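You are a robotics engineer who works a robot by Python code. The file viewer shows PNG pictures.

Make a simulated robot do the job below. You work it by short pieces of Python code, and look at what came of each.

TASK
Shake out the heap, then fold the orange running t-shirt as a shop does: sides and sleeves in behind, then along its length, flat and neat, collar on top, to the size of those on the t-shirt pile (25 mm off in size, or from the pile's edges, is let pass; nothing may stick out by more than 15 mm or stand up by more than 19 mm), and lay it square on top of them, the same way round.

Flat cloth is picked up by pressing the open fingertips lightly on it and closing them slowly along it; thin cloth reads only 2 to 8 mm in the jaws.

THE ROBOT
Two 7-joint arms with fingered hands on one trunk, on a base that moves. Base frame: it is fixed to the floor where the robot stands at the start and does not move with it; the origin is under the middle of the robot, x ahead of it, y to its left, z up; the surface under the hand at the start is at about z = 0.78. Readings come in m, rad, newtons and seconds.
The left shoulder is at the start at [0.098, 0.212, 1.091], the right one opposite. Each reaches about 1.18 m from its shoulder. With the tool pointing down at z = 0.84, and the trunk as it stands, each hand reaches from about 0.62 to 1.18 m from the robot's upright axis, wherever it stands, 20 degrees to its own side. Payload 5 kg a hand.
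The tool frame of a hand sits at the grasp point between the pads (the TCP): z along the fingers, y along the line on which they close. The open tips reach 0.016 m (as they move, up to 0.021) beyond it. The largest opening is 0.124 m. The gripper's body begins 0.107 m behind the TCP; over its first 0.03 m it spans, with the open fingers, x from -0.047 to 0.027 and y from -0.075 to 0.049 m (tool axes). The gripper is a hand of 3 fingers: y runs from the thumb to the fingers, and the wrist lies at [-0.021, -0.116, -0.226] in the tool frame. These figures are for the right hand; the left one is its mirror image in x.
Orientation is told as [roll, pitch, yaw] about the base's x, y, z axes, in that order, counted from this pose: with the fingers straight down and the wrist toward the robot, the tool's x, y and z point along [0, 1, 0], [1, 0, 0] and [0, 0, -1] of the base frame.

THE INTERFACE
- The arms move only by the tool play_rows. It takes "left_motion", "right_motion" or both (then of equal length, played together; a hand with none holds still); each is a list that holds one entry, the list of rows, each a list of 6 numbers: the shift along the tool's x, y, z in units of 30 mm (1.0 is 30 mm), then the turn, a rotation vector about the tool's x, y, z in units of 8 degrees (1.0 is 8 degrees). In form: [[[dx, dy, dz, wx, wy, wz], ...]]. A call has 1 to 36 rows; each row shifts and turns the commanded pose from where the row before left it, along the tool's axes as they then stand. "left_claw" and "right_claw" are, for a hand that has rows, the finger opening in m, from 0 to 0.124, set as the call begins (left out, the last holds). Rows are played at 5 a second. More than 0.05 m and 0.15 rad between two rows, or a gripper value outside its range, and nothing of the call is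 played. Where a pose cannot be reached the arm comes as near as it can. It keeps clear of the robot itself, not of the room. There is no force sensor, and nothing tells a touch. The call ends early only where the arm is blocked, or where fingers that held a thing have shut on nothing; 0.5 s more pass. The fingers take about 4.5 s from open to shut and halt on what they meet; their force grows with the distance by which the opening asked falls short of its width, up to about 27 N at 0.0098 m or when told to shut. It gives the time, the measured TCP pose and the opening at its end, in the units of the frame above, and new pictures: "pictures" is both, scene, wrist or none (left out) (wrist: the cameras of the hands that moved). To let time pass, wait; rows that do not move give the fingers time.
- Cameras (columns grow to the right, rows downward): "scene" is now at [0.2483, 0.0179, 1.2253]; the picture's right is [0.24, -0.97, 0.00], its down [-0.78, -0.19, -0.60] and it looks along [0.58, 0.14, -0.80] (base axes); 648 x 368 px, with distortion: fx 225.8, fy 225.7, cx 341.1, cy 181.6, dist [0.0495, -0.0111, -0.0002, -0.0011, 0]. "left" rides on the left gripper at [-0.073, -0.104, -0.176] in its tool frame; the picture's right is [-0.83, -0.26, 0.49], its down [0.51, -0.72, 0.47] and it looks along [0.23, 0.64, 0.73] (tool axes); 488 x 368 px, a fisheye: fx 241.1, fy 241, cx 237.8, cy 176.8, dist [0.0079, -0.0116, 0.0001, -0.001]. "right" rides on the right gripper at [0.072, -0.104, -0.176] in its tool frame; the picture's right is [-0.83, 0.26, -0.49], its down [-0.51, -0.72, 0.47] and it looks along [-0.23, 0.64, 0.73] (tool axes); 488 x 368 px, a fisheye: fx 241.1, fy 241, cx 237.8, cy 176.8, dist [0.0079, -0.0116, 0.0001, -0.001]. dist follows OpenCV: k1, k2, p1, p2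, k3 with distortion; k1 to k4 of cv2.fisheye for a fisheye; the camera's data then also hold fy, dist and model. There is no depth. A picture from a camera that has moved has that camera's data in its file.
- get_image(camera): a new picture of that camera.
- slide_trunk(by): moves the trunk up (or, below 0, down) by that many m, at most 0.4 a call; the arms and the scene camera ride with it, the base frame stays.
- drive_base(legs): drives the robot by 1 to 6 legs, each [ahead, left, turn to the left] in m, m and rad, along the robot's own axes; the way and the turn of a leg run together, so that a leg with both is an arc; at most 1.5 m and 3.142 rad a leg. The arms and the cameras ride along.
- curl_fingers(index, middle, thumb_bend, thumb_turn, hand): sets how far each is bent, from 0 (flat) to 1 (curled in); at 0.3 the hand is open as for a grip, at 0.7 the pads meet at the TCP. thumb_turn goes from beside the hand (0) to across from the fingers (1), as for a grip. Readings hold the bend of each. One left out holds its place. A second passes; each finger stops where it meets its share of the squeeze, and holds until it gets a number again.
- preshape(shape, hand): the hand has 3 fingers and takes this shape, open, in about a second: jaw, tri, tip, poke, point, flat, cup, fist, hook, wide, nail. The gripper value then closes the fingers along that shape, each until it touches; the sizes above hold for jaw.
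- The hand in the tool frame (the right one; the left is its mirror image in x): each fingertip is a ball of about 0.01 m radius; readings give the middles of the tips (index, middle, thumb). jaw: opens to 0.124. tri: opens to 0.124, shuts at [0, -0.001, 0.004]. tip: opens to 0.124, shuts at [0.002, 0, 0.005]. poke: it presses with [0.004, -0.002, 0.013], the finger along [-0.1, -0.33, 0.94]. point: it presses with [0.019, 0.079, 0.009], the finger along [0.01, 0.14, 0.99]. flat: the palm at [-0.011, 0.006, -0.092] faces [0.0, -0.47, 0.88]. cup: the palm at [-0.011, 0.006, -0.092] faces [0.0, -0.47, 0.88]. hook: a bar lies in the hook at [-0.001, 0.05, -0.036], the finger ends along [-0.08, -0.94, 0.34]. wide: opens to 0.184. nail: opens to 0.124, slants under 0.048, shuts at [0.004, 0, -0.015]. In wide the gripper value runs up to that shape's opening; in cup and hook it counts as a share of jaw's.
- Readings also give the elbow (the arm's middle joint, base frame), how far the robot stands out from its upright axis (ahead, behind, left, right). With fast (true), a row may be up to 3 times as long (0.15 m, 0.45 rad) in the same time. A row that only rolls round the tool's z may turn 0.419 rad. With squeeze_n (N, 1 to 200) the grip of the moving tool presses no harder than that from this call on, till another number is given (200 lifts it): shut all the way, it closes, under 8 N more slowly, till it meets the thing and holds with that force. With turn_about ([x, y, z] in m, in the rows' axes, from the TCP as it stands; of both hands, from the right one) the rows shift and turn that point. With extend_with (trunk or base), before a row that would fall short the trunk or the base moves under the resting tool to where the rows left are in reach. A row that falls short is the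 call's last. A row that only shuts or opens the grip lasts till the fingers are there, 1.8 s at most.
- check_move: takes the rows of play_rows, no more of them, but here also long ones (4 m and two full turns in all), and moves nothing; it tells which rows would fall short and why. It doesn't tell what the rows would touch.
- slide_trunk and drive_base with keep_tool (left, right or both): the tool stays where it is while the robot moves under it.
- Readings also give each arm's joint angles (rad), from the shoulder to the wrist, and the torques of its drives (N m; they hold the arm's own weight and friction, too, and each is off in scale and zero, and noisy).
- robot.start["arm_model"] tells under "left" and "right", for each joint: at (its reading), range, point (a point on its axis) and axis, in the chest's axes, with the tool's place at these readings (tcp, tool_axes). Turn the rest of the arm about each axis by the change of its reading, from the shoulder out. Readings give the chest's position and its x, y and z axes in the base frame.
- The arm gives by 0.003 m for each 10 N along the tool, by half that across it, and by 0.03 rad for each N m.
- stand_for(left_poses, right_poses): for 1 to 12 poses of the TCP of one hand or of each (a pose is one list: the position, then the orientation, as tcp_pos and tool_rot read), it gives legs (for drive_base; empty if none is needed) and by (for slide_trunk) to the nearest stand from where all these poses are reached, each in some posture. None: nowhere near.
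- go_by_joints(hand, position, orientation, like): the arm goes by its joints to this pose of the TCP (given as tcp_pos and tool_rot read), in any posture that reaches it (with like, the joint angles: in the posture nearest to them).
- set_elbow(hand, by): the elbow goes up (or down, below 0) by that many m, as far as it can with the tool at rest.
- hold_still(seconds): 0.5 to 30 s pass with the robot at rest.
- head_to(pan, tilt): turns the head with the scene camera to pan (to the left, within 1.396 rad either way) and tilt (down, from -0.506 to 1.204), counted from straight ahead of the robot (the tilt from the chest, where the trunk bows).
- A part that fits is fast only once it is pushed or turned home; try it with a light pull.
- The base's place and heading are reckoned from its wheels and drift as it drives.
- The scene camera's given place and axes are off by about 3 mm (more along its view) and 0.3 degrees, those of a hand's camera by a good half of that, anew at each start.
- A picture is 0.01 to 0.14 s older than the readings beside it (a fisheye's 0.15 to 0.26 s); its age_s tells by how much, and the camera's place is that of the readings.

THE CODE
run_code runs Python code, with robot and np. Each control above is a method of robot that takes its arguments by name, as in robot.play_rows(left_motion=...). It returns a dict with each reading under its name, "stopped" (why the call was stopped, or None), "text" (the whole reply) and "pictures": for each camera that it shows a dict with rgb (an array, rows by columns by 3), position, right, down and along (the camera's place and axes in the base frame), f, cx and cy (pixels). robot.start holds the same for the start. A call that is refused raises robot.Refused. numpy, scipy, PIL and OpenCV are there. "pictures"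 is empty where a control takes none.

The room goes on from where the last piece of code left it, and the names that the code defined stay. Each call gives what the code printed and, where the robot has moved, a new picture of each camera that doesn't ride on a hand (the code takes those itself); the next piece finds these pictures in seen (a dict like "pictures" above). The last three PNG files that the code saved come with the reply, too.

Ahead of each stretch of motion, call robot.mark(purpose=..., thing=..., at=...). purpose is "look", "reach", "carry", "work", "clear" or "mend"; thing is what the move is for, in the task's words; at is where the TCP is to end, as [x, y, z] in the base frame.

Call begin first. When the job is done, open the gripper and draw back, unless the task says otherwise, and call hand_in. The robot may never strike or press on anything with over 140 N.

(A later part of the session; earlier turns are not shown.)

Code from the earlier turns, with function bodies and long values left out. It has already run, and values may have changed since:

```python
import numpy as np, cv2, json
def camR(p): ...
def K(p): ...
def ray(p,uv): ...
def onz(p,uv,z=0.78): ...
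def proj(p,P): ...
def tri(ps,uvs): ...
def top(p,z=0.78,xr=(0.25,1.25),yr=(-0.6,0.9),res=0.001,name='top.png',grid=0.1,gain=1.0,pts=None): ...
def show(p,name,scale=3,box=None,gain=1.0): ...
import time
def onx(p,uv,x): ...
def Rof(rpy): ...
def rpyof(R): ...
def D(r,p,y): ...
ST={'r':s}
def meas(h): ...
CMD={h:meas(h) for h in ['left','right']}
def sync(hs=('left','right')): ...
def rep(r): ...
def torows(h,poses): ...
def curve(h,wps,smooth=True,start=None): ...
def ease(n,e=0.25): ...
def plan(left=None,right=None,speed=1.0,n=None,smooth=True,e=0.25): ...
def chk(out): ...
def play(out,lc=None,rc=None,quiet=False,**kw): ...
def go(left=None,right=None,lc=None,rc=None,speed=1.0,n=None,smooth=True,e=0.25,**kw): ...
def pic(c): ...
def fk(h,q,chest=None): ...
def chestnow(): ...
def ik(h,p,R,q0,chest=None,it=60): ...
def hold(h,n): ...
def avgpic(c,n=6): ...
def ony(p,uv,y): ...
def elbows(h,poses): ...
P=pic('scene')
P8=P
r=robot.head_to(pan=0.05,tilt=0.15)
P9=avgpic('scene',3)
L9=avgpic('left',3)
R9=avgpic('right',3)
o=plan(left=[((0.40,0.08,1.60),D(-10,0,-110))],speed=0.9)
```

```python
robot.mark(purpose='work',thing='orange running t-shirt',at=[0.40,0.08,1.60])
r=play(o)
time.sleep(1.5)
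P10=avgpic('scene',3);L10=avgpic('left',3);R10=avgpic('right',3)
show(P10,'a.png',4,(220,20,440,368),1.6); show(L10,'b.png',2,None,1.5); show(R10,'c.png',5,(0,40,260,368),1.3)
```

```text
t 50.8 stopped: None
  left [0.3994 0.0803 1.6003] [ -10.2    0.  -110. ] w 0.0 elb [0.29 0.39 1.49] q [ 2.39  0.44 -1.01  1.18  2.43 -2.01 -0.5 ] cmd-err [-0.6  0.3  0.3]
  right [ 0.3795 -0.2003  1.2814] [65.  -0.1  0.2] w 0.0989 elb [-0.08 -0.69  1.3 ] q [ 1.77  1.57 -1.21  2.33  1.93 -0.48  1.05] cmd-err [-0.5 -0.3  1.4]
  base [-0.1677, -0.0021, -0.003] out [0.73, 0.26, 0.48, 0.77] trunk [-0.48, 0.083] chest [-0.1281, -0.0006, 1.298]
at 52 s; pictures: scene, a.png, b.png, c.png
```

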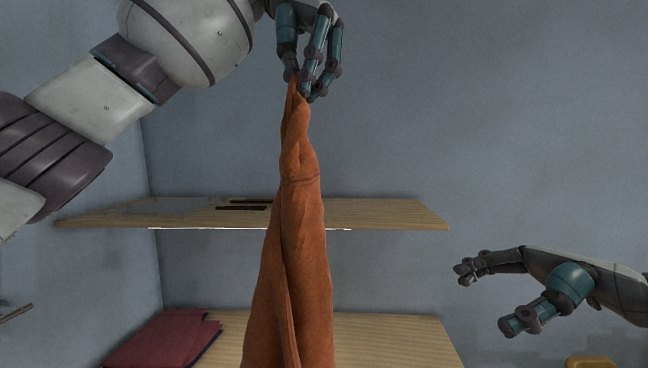

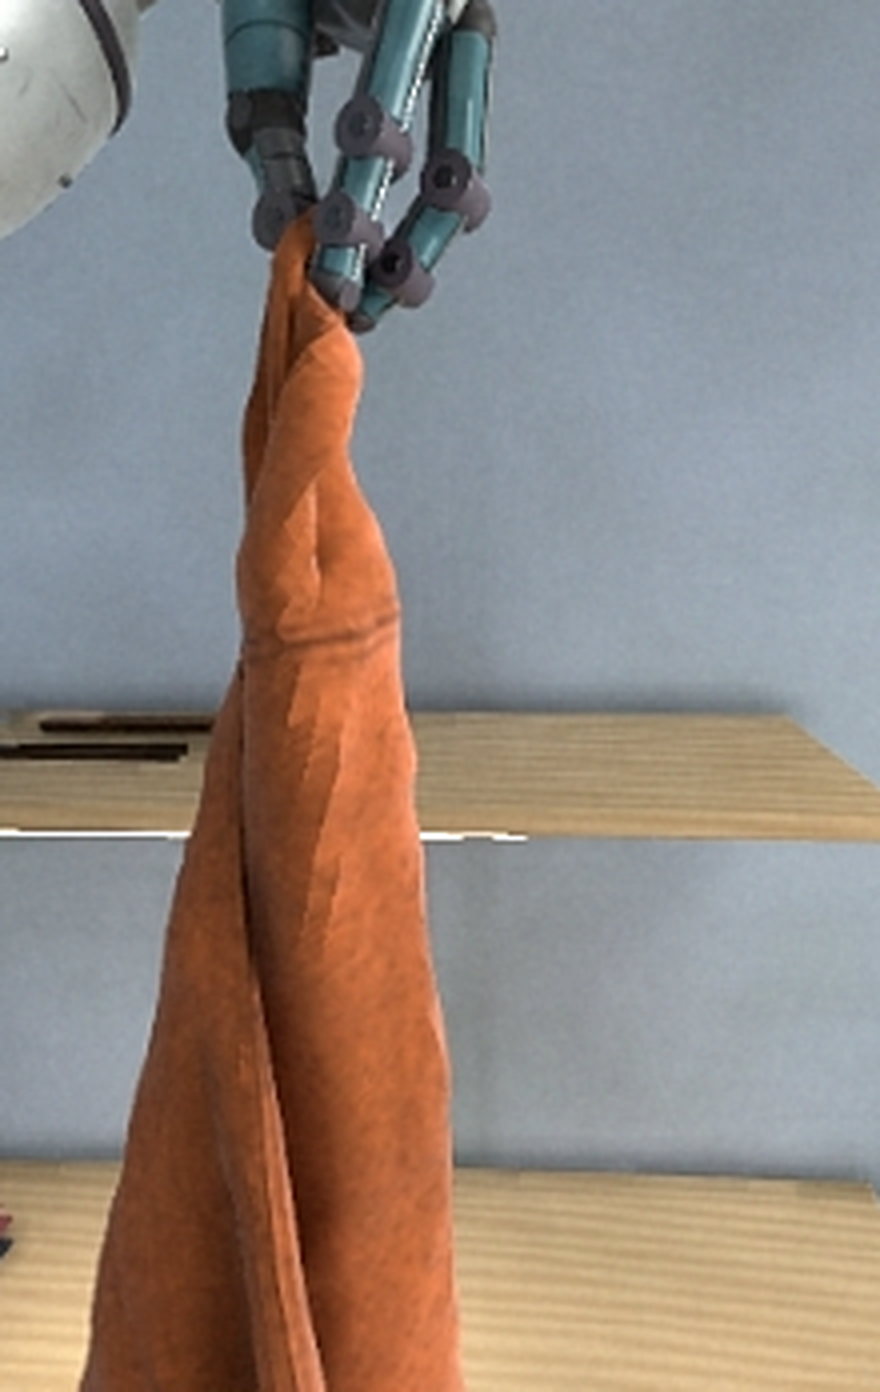

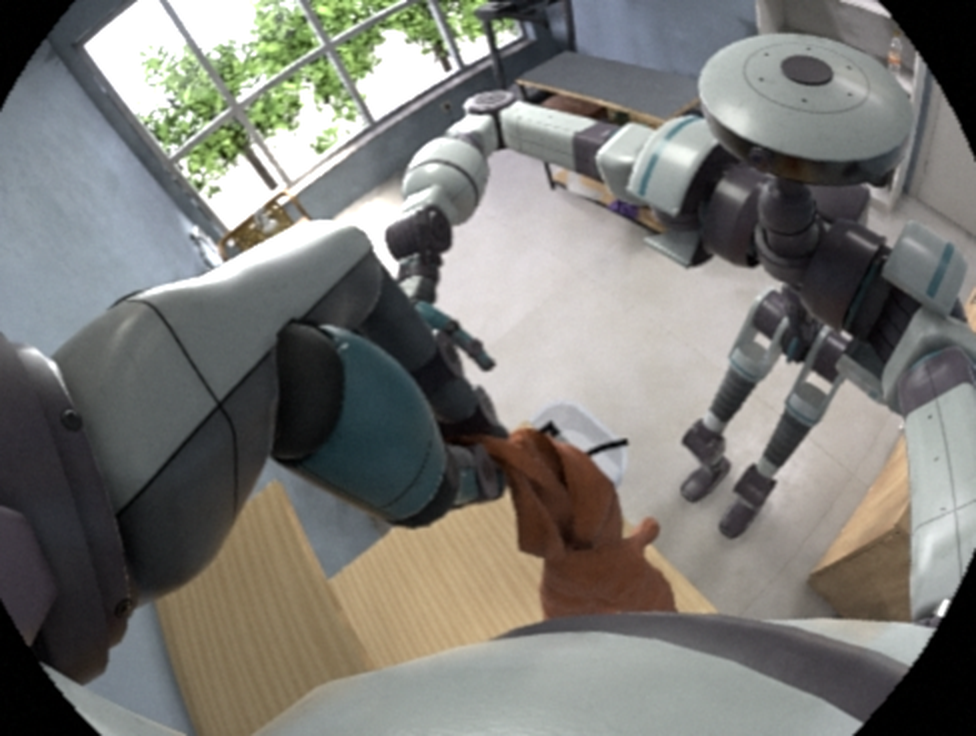

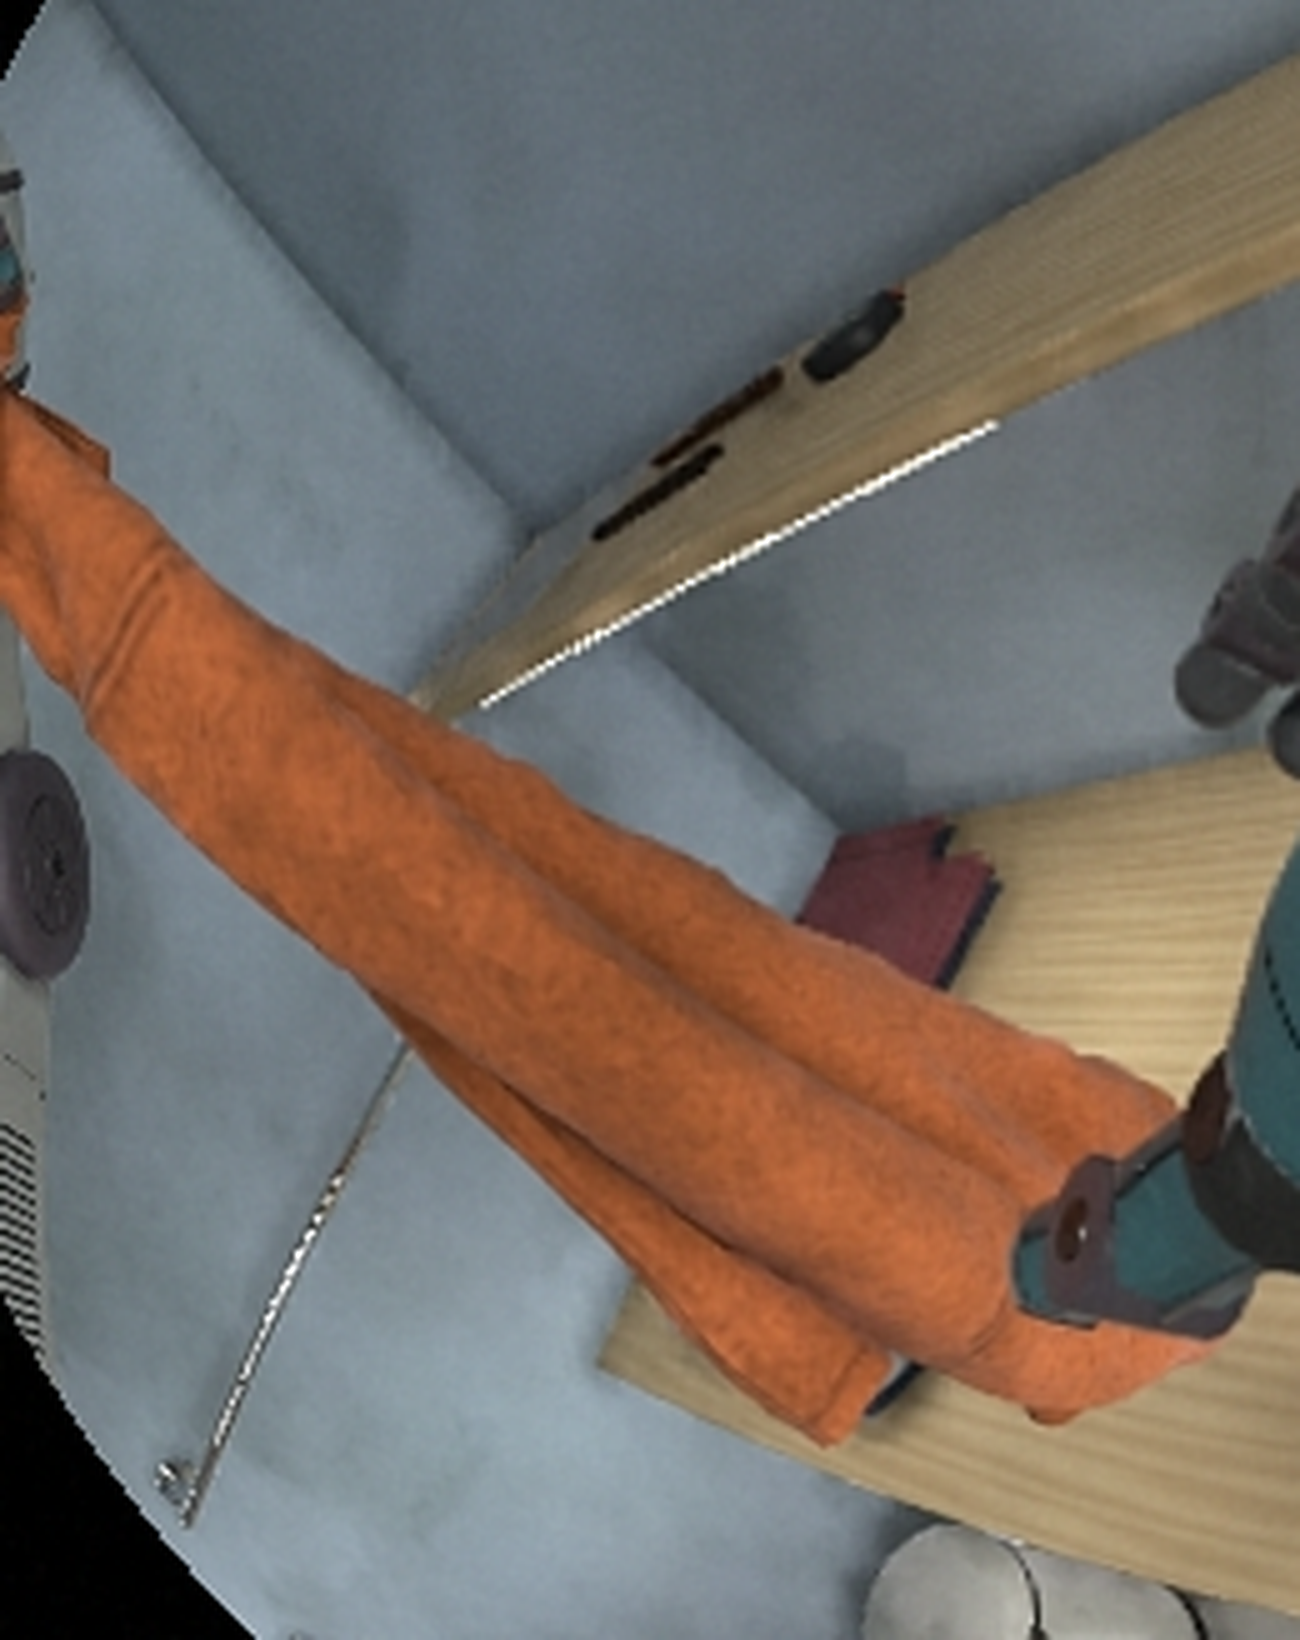

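```python
robot.mark(purpose='look',thing='orange running t-shirt',at=list(map(float,CMD['left'][0])))
r=robot.head_to(pan=0.05,tilt=0.55); ST['r']=r
P11=avgpic('scene',4);R11=avgpic('right',4)
show(P11,'a.png',7,(230,100,390,310),1.8); show(R11,'c.png',9,(110,210,260,350),1.3)
```

```text
at 53 s; pictures: scene, a.png, c.png
```

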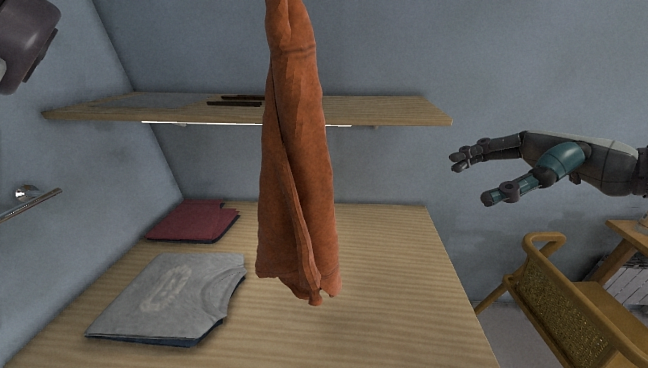

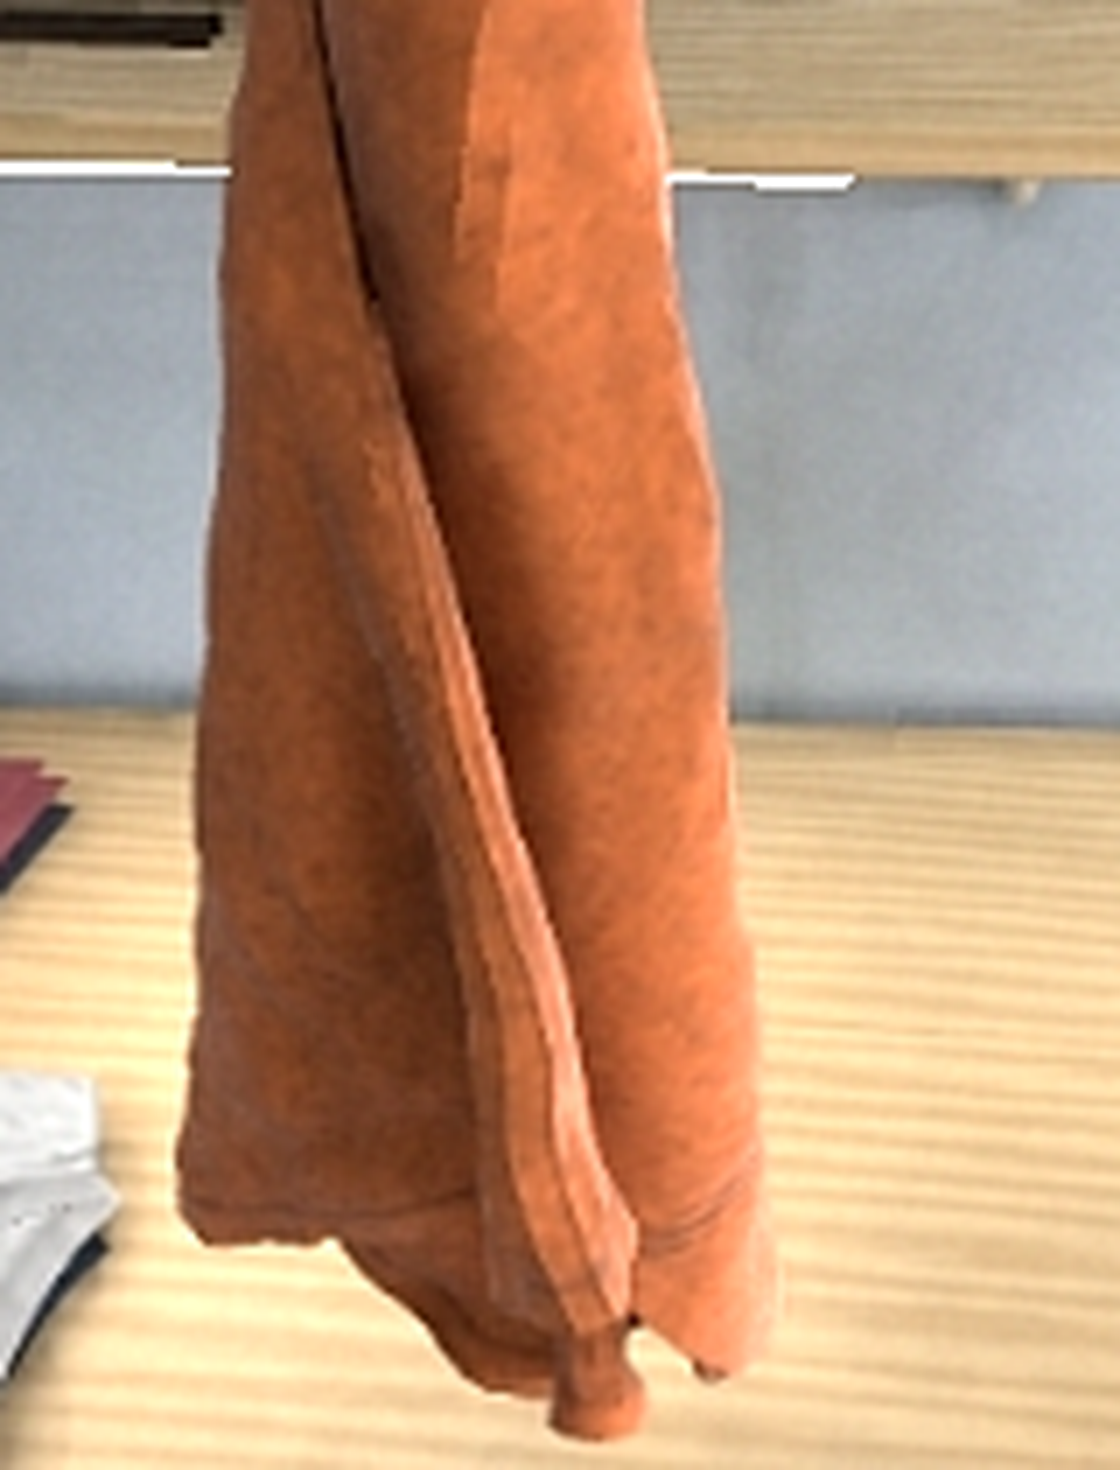

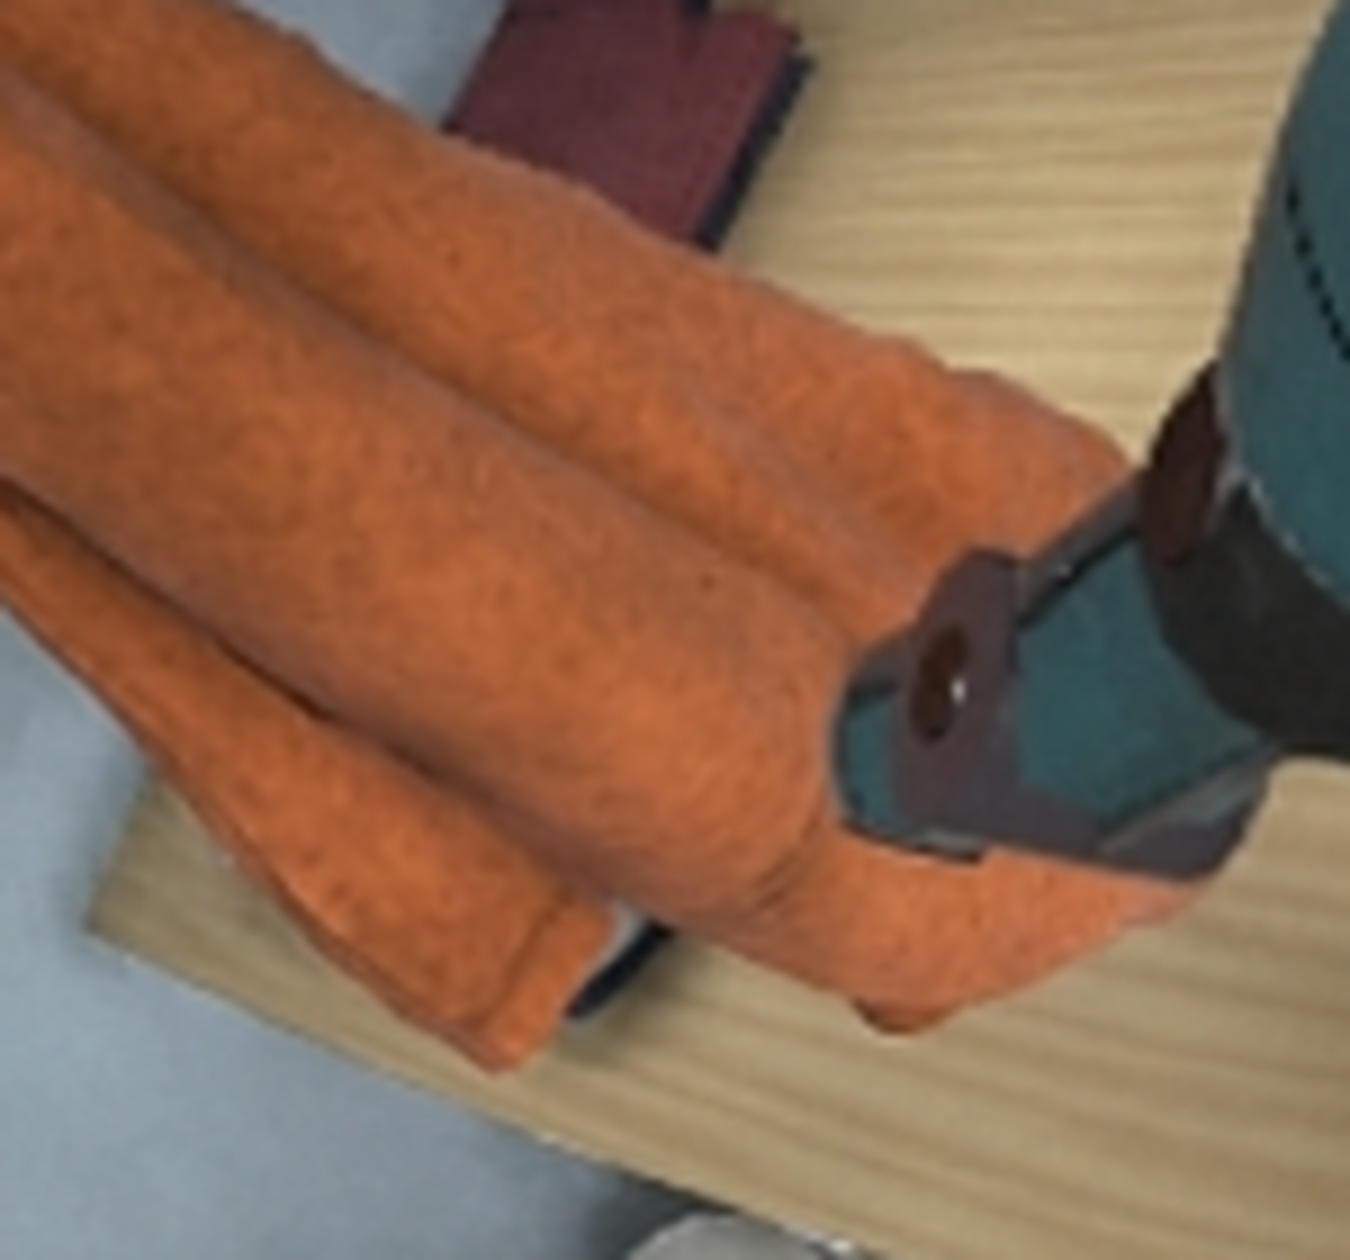

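```python
def u(px,py,box,sc): return (box[0]+px/sc,box[1]+py/sc)
a=lambda x,y:u(x,y,(230,100),7); c=lambda x,y:u(x,y,(110,210),9)
print('hem A',tri([P11,R11],[a(600,1435),c(497,1070)]))
print('sleeve tip',tri([P11,R11],[a(712,1378),c(900,1030)]))
print('seam',tri([P11,R11],[a(670,1235),c(745,900)]))
o=plan(right=[((0.40,-0.12,1.02),D(65,0,0))]); chk(o); elbows('right',o['right'])
robot.mark(purpose='reach',thing='orange running t-shirt',at=[0.40,-0.12,1.02])
r=play(o)
P12=avgpic('scene',3);R12=avgpic('right',3)
show(R12,'c.png',3,None,1.3)
```

```text
hem A (array([0.2669, 0.0638, 1.0924]), [0.012195311022567117, 0.012195311022567087])
sleeve tip (array([0.32  , 0.0387, 1.0117]), [0.0006856513714327074, 0.0006856513714326222])
seam (array([0.3348, 0.0521, 1.0599]), [0.0022820752680688936, 0.0022820752680688216])
CHECK 8 rows: every row is in reach
right fingertips at the last pose, as now bent (base frame): [[0.459, -0.112, 1.027], [0.459, -0.122, 1.005], [0.339, -0.117, 1.019]]
right elbow end [ 0.01 -0.67  1.19] max|y| 0.69 min z 1.19 err 0.0003 q [ 1.2   1.32 -1.24  2.27  0.71 -0.17  1.77]
t 55.4 stopped: None
  left [0.3992 0.0803 1.6003] [ -10.2    0.  -110. ] w 0.0 elb [0.29 0.39 1.49] q [ 2.39  0.44 -1.01  1.18  2.43 -2.01 -0.5 ] cmd-err [-0.8  0.3  0.3]
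  right [ 0.3999 -0.1203  1.0216] [65.2  0.   0.1] w 0.0989 elb [ 0.01 -0.67  1.2 ] q [ 1.22  1.32 -1.26  2.26  0.7  -0.16  1.79] cmd-err [-0.1 -0.3  1.6]
  base [-0.1677, -0.0021, -0.003] out [0.72, 0.26, 0.48, 0.75] trunk [-0.48, 0.083] chest [-0.1285, -0.0005, 1.2985]
at 55 s; pictures: scene, c.png
```

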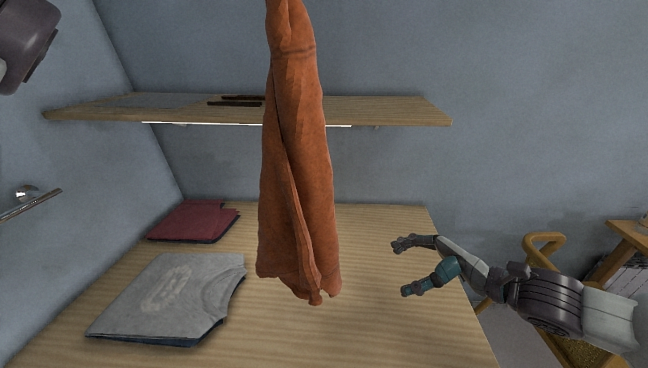

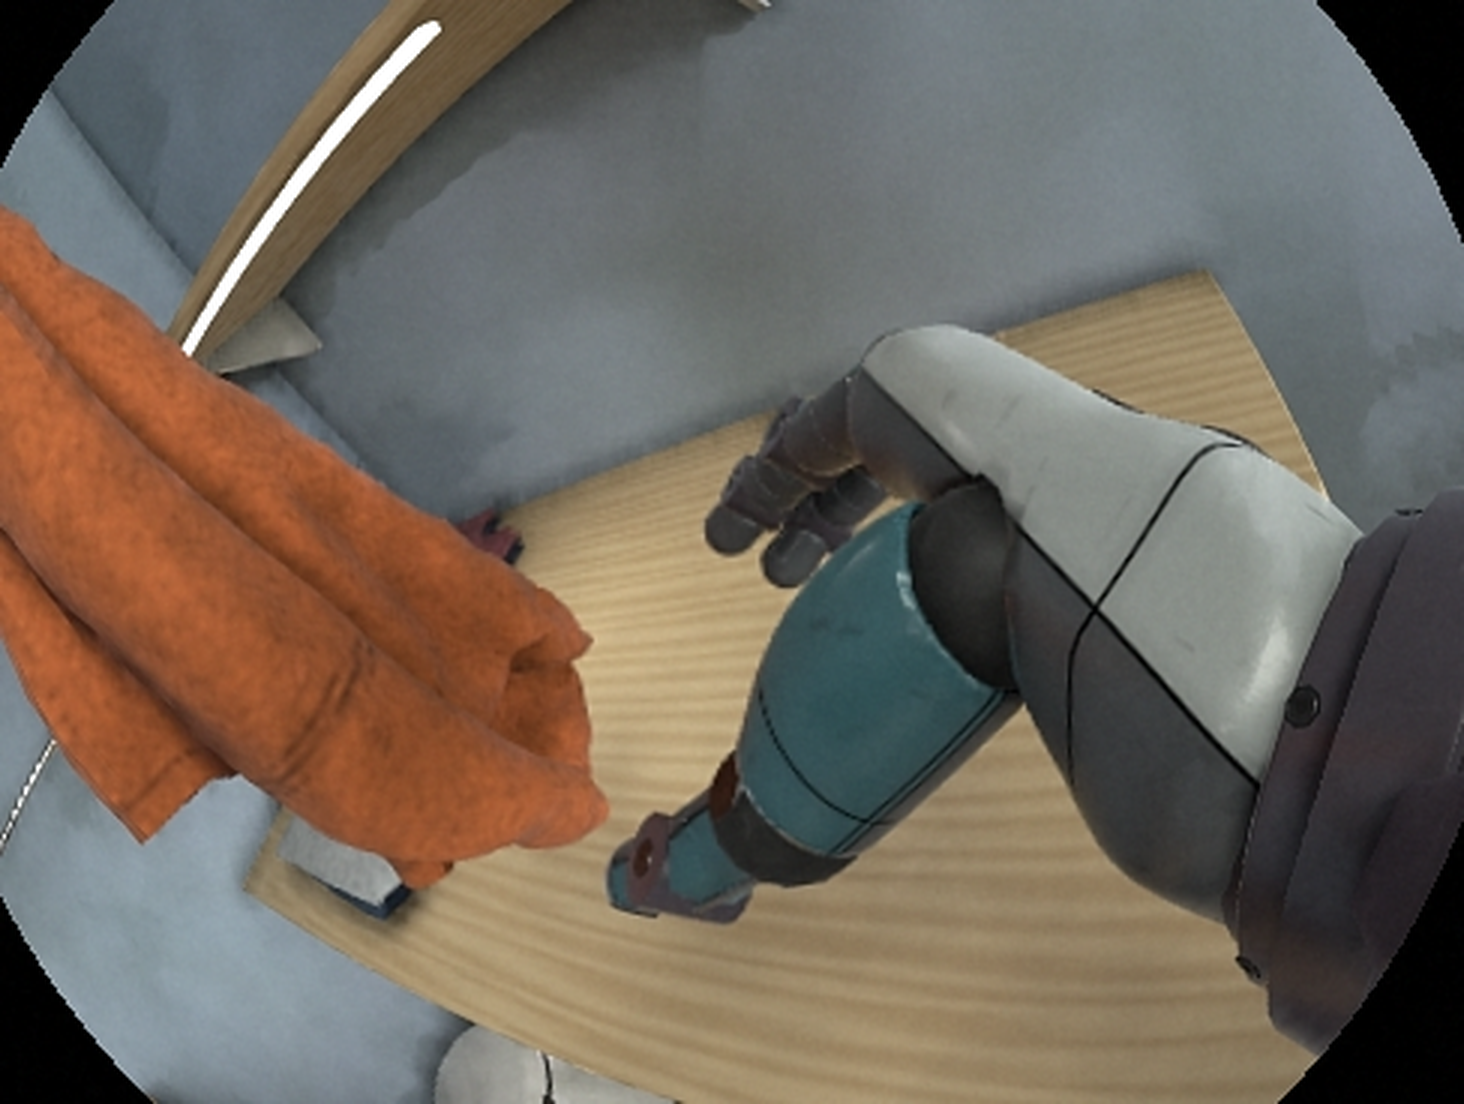

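```python
P12=avgpic('scene',4);R12=avgpic('right',4)
print(R12['position'],CMD['right'][0])
show(R12,'c.png',8,(60,180,220,310),1.4); show(P12,'a.png',12,(270,230,360,320),1.9)
def epi(p,uv,q,ts):
    d=ray(p,[uv])[0]; X=p['position']+np.outer(ts,d); return np.c_[X,proj(q,X)].round(3)
print('low tip');print(epi(R12,(605/3,815/3),P12,np.arange(0.30,0.52,0.03)))
print('small tip');print(epi(R12,(430/3,880/3),P12,np.arange(0.30,0.52,0.03)))
print('R11/R12 small tip',tri([R11,R12],[c(900,1030),(425/3,885/3)]))
print('R11/R12 hemA',tri([R11,R12],[c(497,1070),(143/3,842/3)]))
print('R11/R12 low',tri([R11,R12],[c(1220,880),(600/3,825/3)]))
```

```text
[ 0.2964 -0.2504  1.1615] [ 0.4  -0.12  1.02]
low tip
[[  0.378  -0.036   0.968 364.719 285.749]
 [  0.386  -0.014   0.949 355.596 287.142]
 [  0.394   0.007   0.93  347.028 288.464]
 [  0.402   0.028   0.91  338.963 289.721]
 [  0.411   0.05    0.891 331.356 290.917]
 [  0.419   0.071   0.872 324.166 292.057]
 [  0.427   0.093   0.852 317.358 293.145]
 [  0.435   0.114   0.833 310.902 294.184]]
small tip
[[  0.326   0.004   1.006 347.785 296.224]
 [  0.329   0.03    0.99  336.138 298.633]
 [  0.332   0.055   0.975 325.005 300.961]
 [  0.335   0.081   0.959 314.347 303.21 ]
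 [  0.338   0.106   0.944 304.128 305.386]
 [  0.341   0.132   0.928 294.319 307.491]
 [  0.344   0.157   0.913 284.89  309.529]
 [  0.347   0.183   0.897 275.818 311.503]]
R11/R12 small tip (array([0.3294, 0.09  , 0.9553]), [0.0027370603809805582, 0.002737060380980522])
R11/R12 hemA (array([0.2776, 0.0697, 1.098 ]), [0.00133656407373753, 0.0013365640737377708])
R11/R12 low (array([0.3979, 0.0384, 0.9028]), [0.0016427799834091538, 0.0016427799834089602])
at 56 s; pictures: c.png, a.png
```

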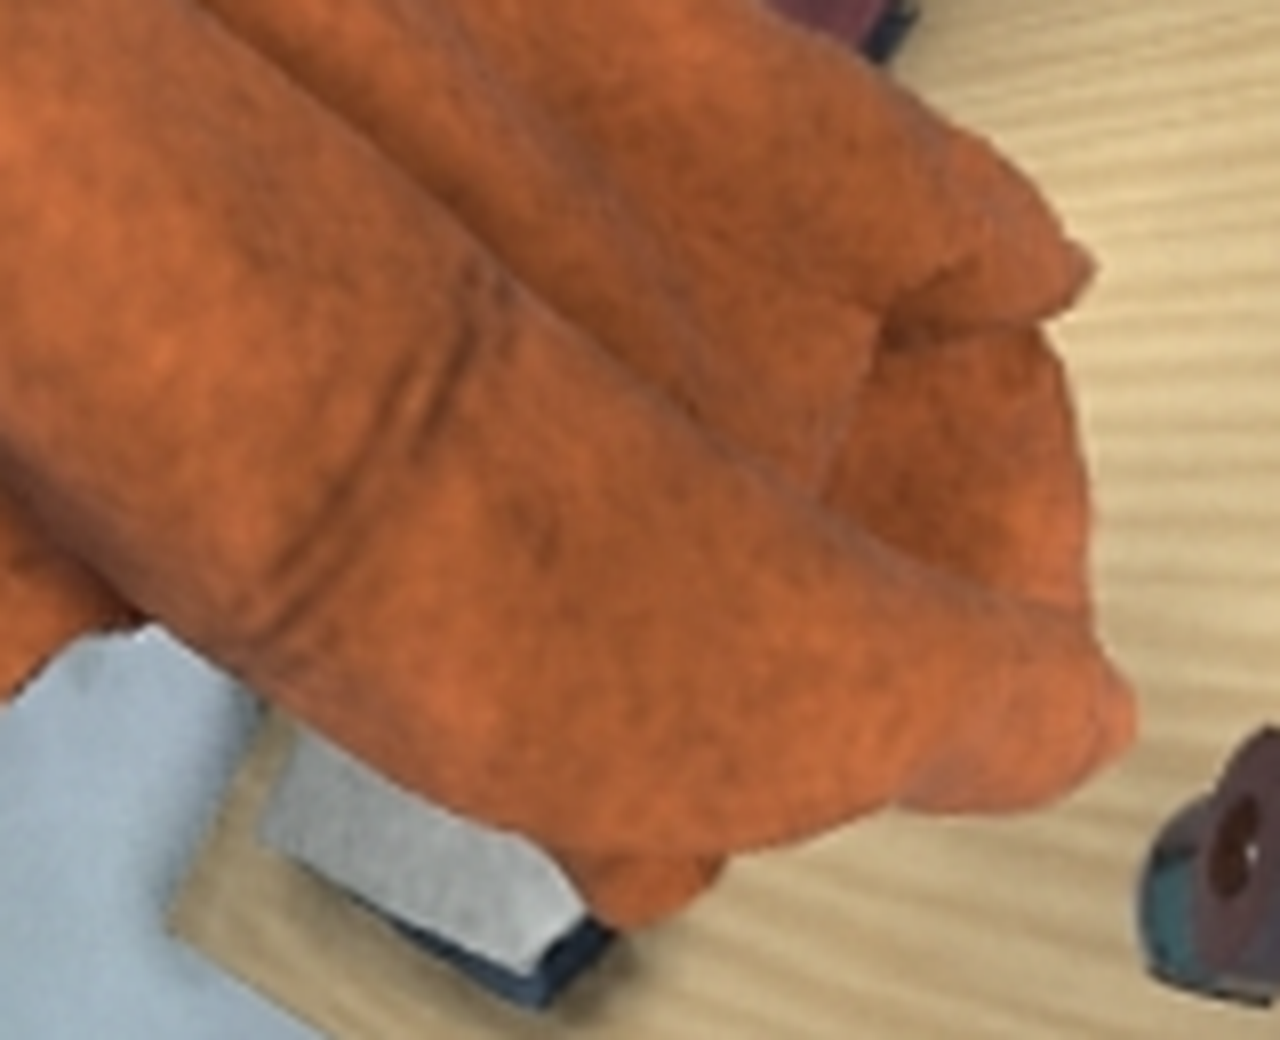

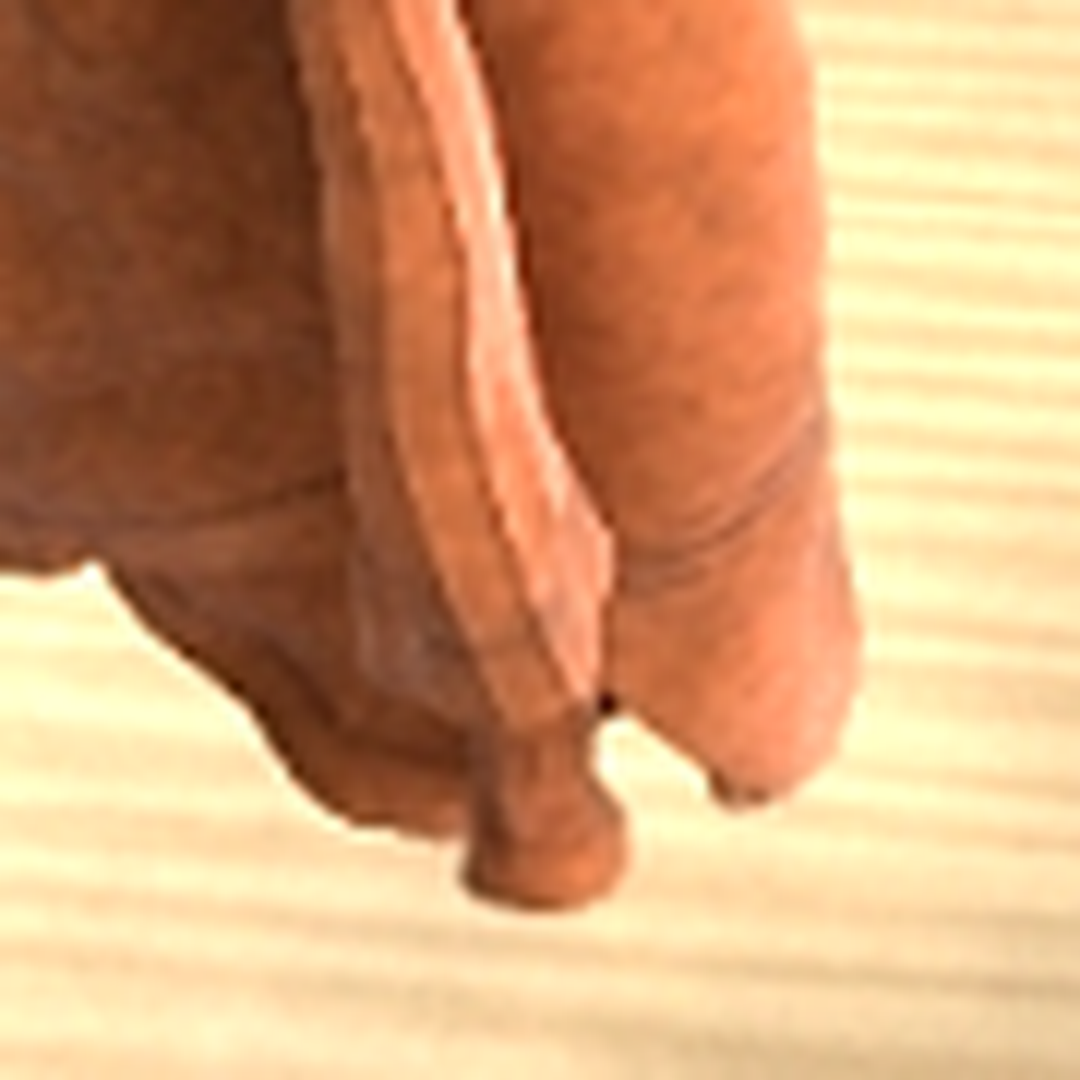

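```python
g=(0.393,0.045,0.928)
o=plan(right=[((0.393,-0.03,0.945),D(65,0,0)),(g,D(65,0,0))],speed=0.7); chk(o); elbows('right',o['right'])
robot.mark(purpose='reach',thing='orange running t-shirt',at=list(g))
r=play(o,rc=0.08,quiet=True)
r=play(hold(['right'],1),rc=0.0)
print(r['right_fingertips'])
R13=pic('right'); show(R13,'c.png',3,None,1.3)
o=plan(left=[((0.40,0.16,1.56),D(-20,0,-60)),((0.40,0.24,1.45),D(-35,0,0))],right=[((0.39,-0.20,1.08),D(55,0,0)),((0.40,-0.39,1.45),D(35,0,0))],speed=0.8); chk(o); elbows('left',o['left']); elbows('right',o['right'])
print([round(float(np.linalg.norm(x[0]-y[0])),2) for x,y in zip(o['left'],o['right'])])
```

```text
CHECK 8 rows: every row is in reach
right fingertips at the last pose, as now bent (base frame): [[0.452, 0.053, 0.936], [0.452, 0.043, 0.913], [0.332, 0.048, 0.928]]
right elbow end [ 0.07 -0.56  1.01] max|y| 0.66 min z 1.01 err 0.0003 q [ 0.89  0.87 -1.07  2.2   0.28 -0.46  1.9 ]
t 62.0 stopped: None
  left [0.3994 0.0802 1.6001] [ -10.2    0.  -110. ] w 0.0 elb [0.29 0.39 1.49] q [ 2.39  0.44 -1.01  1.18  2.43 -2.01 -0.5 ] cmd-err [-0.6  0.2  0.1]
  right [0.3926 0.0449 0.9295] [65.1  0.   0.1] w 0.0 elb [ 0.07 -0.56  1.01] q [ 0.9   0.87 -1.07  2.2   0.28 -0.46  1.9 ] cmd-err [-0.4 -0.1  1.5]
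  base [-0.1677, -0.0021, -0.003] out [0.73, 0.26, 0.48, 0.65] trunk [-0.48, 0.083] chest [-0.1281, -0.0006, 1.298]
[[0.0097, 0.0064, 0.0055], [-0.0171, 0.0028, 0.0049], [0.0, -0.0105, 0.0043]]
CHECK 26 rows: every row is in reach
left fingertips at the last pose, as now bent (base frame): [[0.404, 0.23, 1.45], [0.402, 0.249, 1.438], [0.388, 0.238, 1.446]]
right fingertips at the last pose, as now bent (base frame): [[0.406, -0.379, 1.452], [0.403, -0.402, 1.437], [0.389, -0.389, 1.447]]
left elbow end [0.04 0.66 1.37] max|y| 0.66 min z 1.37 err 0.0002 q [ 2.4   1.28 -1.26  2.04  1.86 -1.3   1.1 ]
right elbow end [-0.   -0.68  1.32] max|y| 0.69 min z 1.02 err 0.0003 q [ 1.98  1.4  -0.81  1.86  1.91 -1.46  0.8 ]
[0.67, 0.66, 0.66, 0.65, 0.64, 0.63, 0.62, 0.62, 0.61, 0.6, 0.6, 0.59, 0.59, 0.59, 0.58, 0.58, 0.58, 0.59, 0.59, 0.59, 0.6, 0.61, 0.61, 0.62, 0.63, 0.63]
at 63 s; pictures: scene, c.png
```

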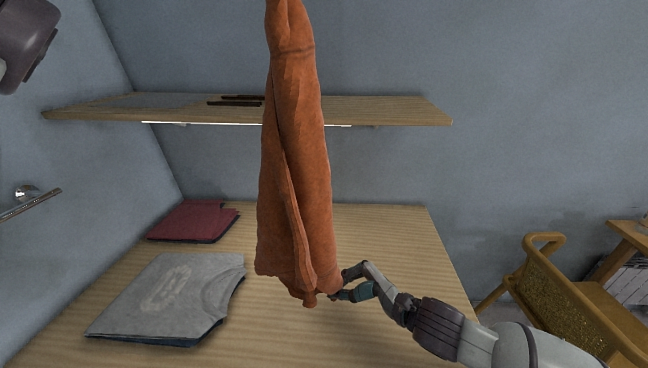

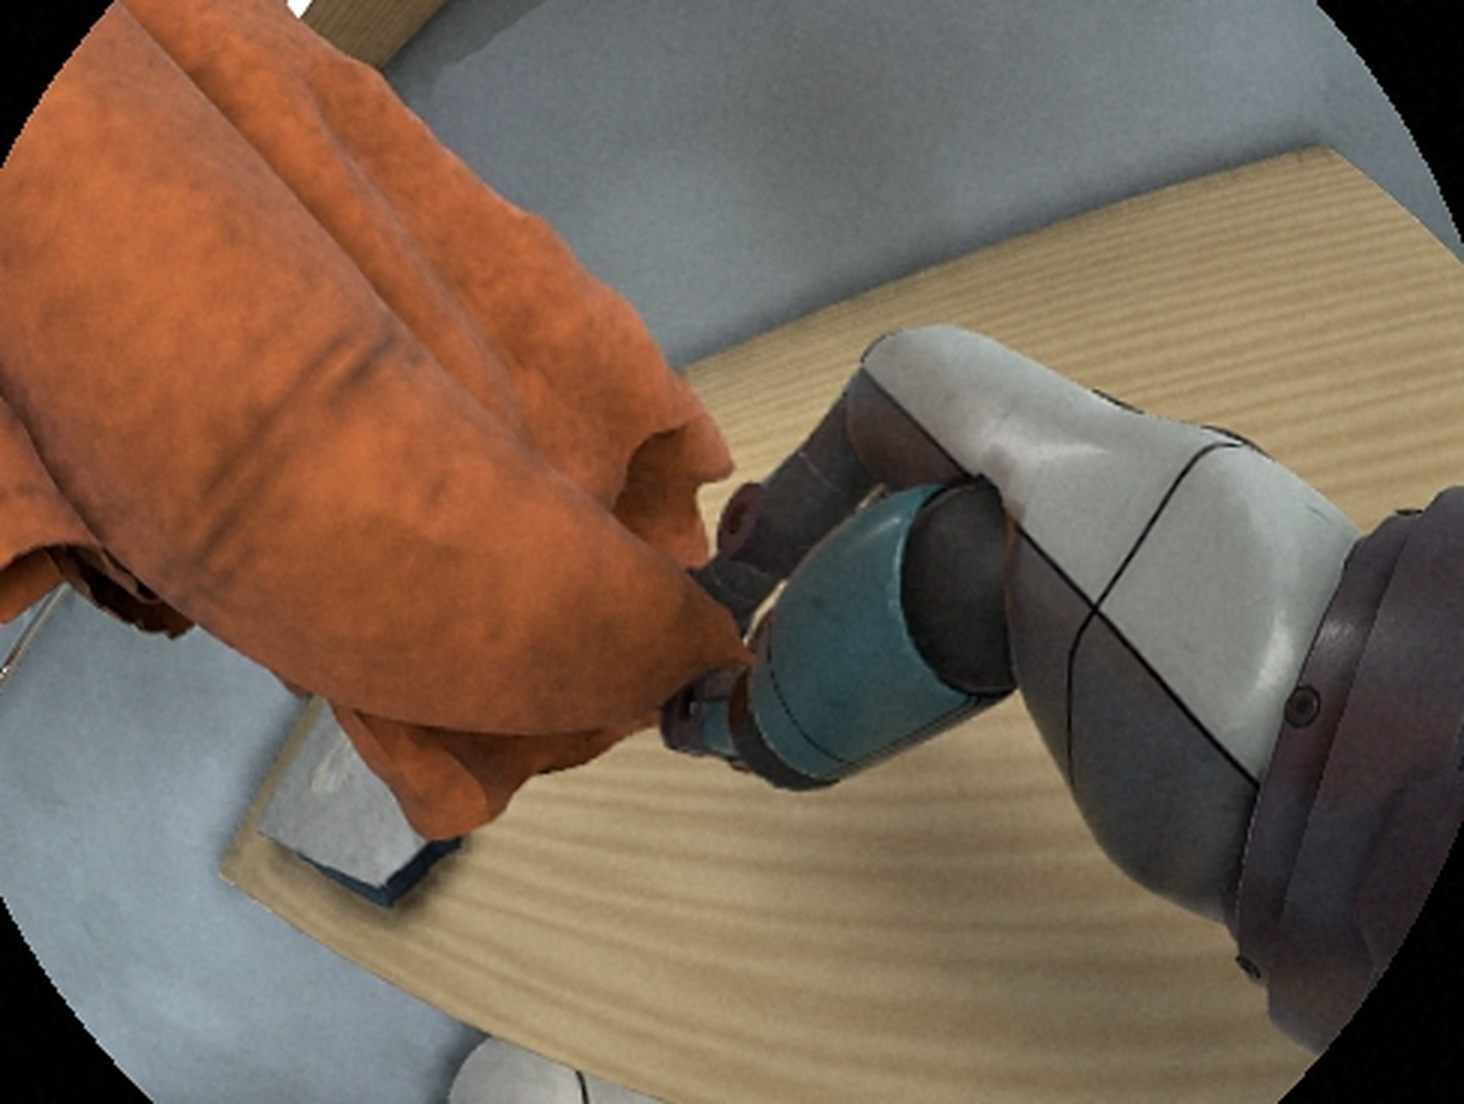

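```python
robot.mark(purpose='work',thing='orange running t-shirt',at=[0.40,-0.39,1.45])
r=play(o)
time.sleep(1)
P14=avgpic('scene',3);L14=avgpic('left',3);R14=avgpic('right',3)
show(P14,'a.png',3,(120,0,620,368),1.6); show(L14,'b.png',2,None,1.5); show(R14,'c.png',2,None,1.3)
```

```text
t 68.4 stopped: None
  left [0.3996 0.239  1.45  ] [-34.8  -0.1   0. ] w 0.0 elb [0.04 0.66 1.37] q [ 2.38  1.27 -1.24  2.04  1.85 -1.31  1.11] cmd-err [-0.4 -1.   0. ]
  right [ 0.4004 -0.391   1.4513] [35.2 -0.2  0.2] w 0.0 elb [-0.01 -0.68  1.32] q [ 1.99  1.4  -0.82  1.85  1.92 -1.45  0.79] cmd-err [ 0.4 -1.   1.3]
  base [-0.1677, -0.0021, -0.003] out [0.63, 0.26, 0.74, 0.76] trunk [-0.48, 0.083] chest [-0.1283, -0.0005, 1.2979]
at 70 s; pictures: scene, a.png, b.png, c.png
```

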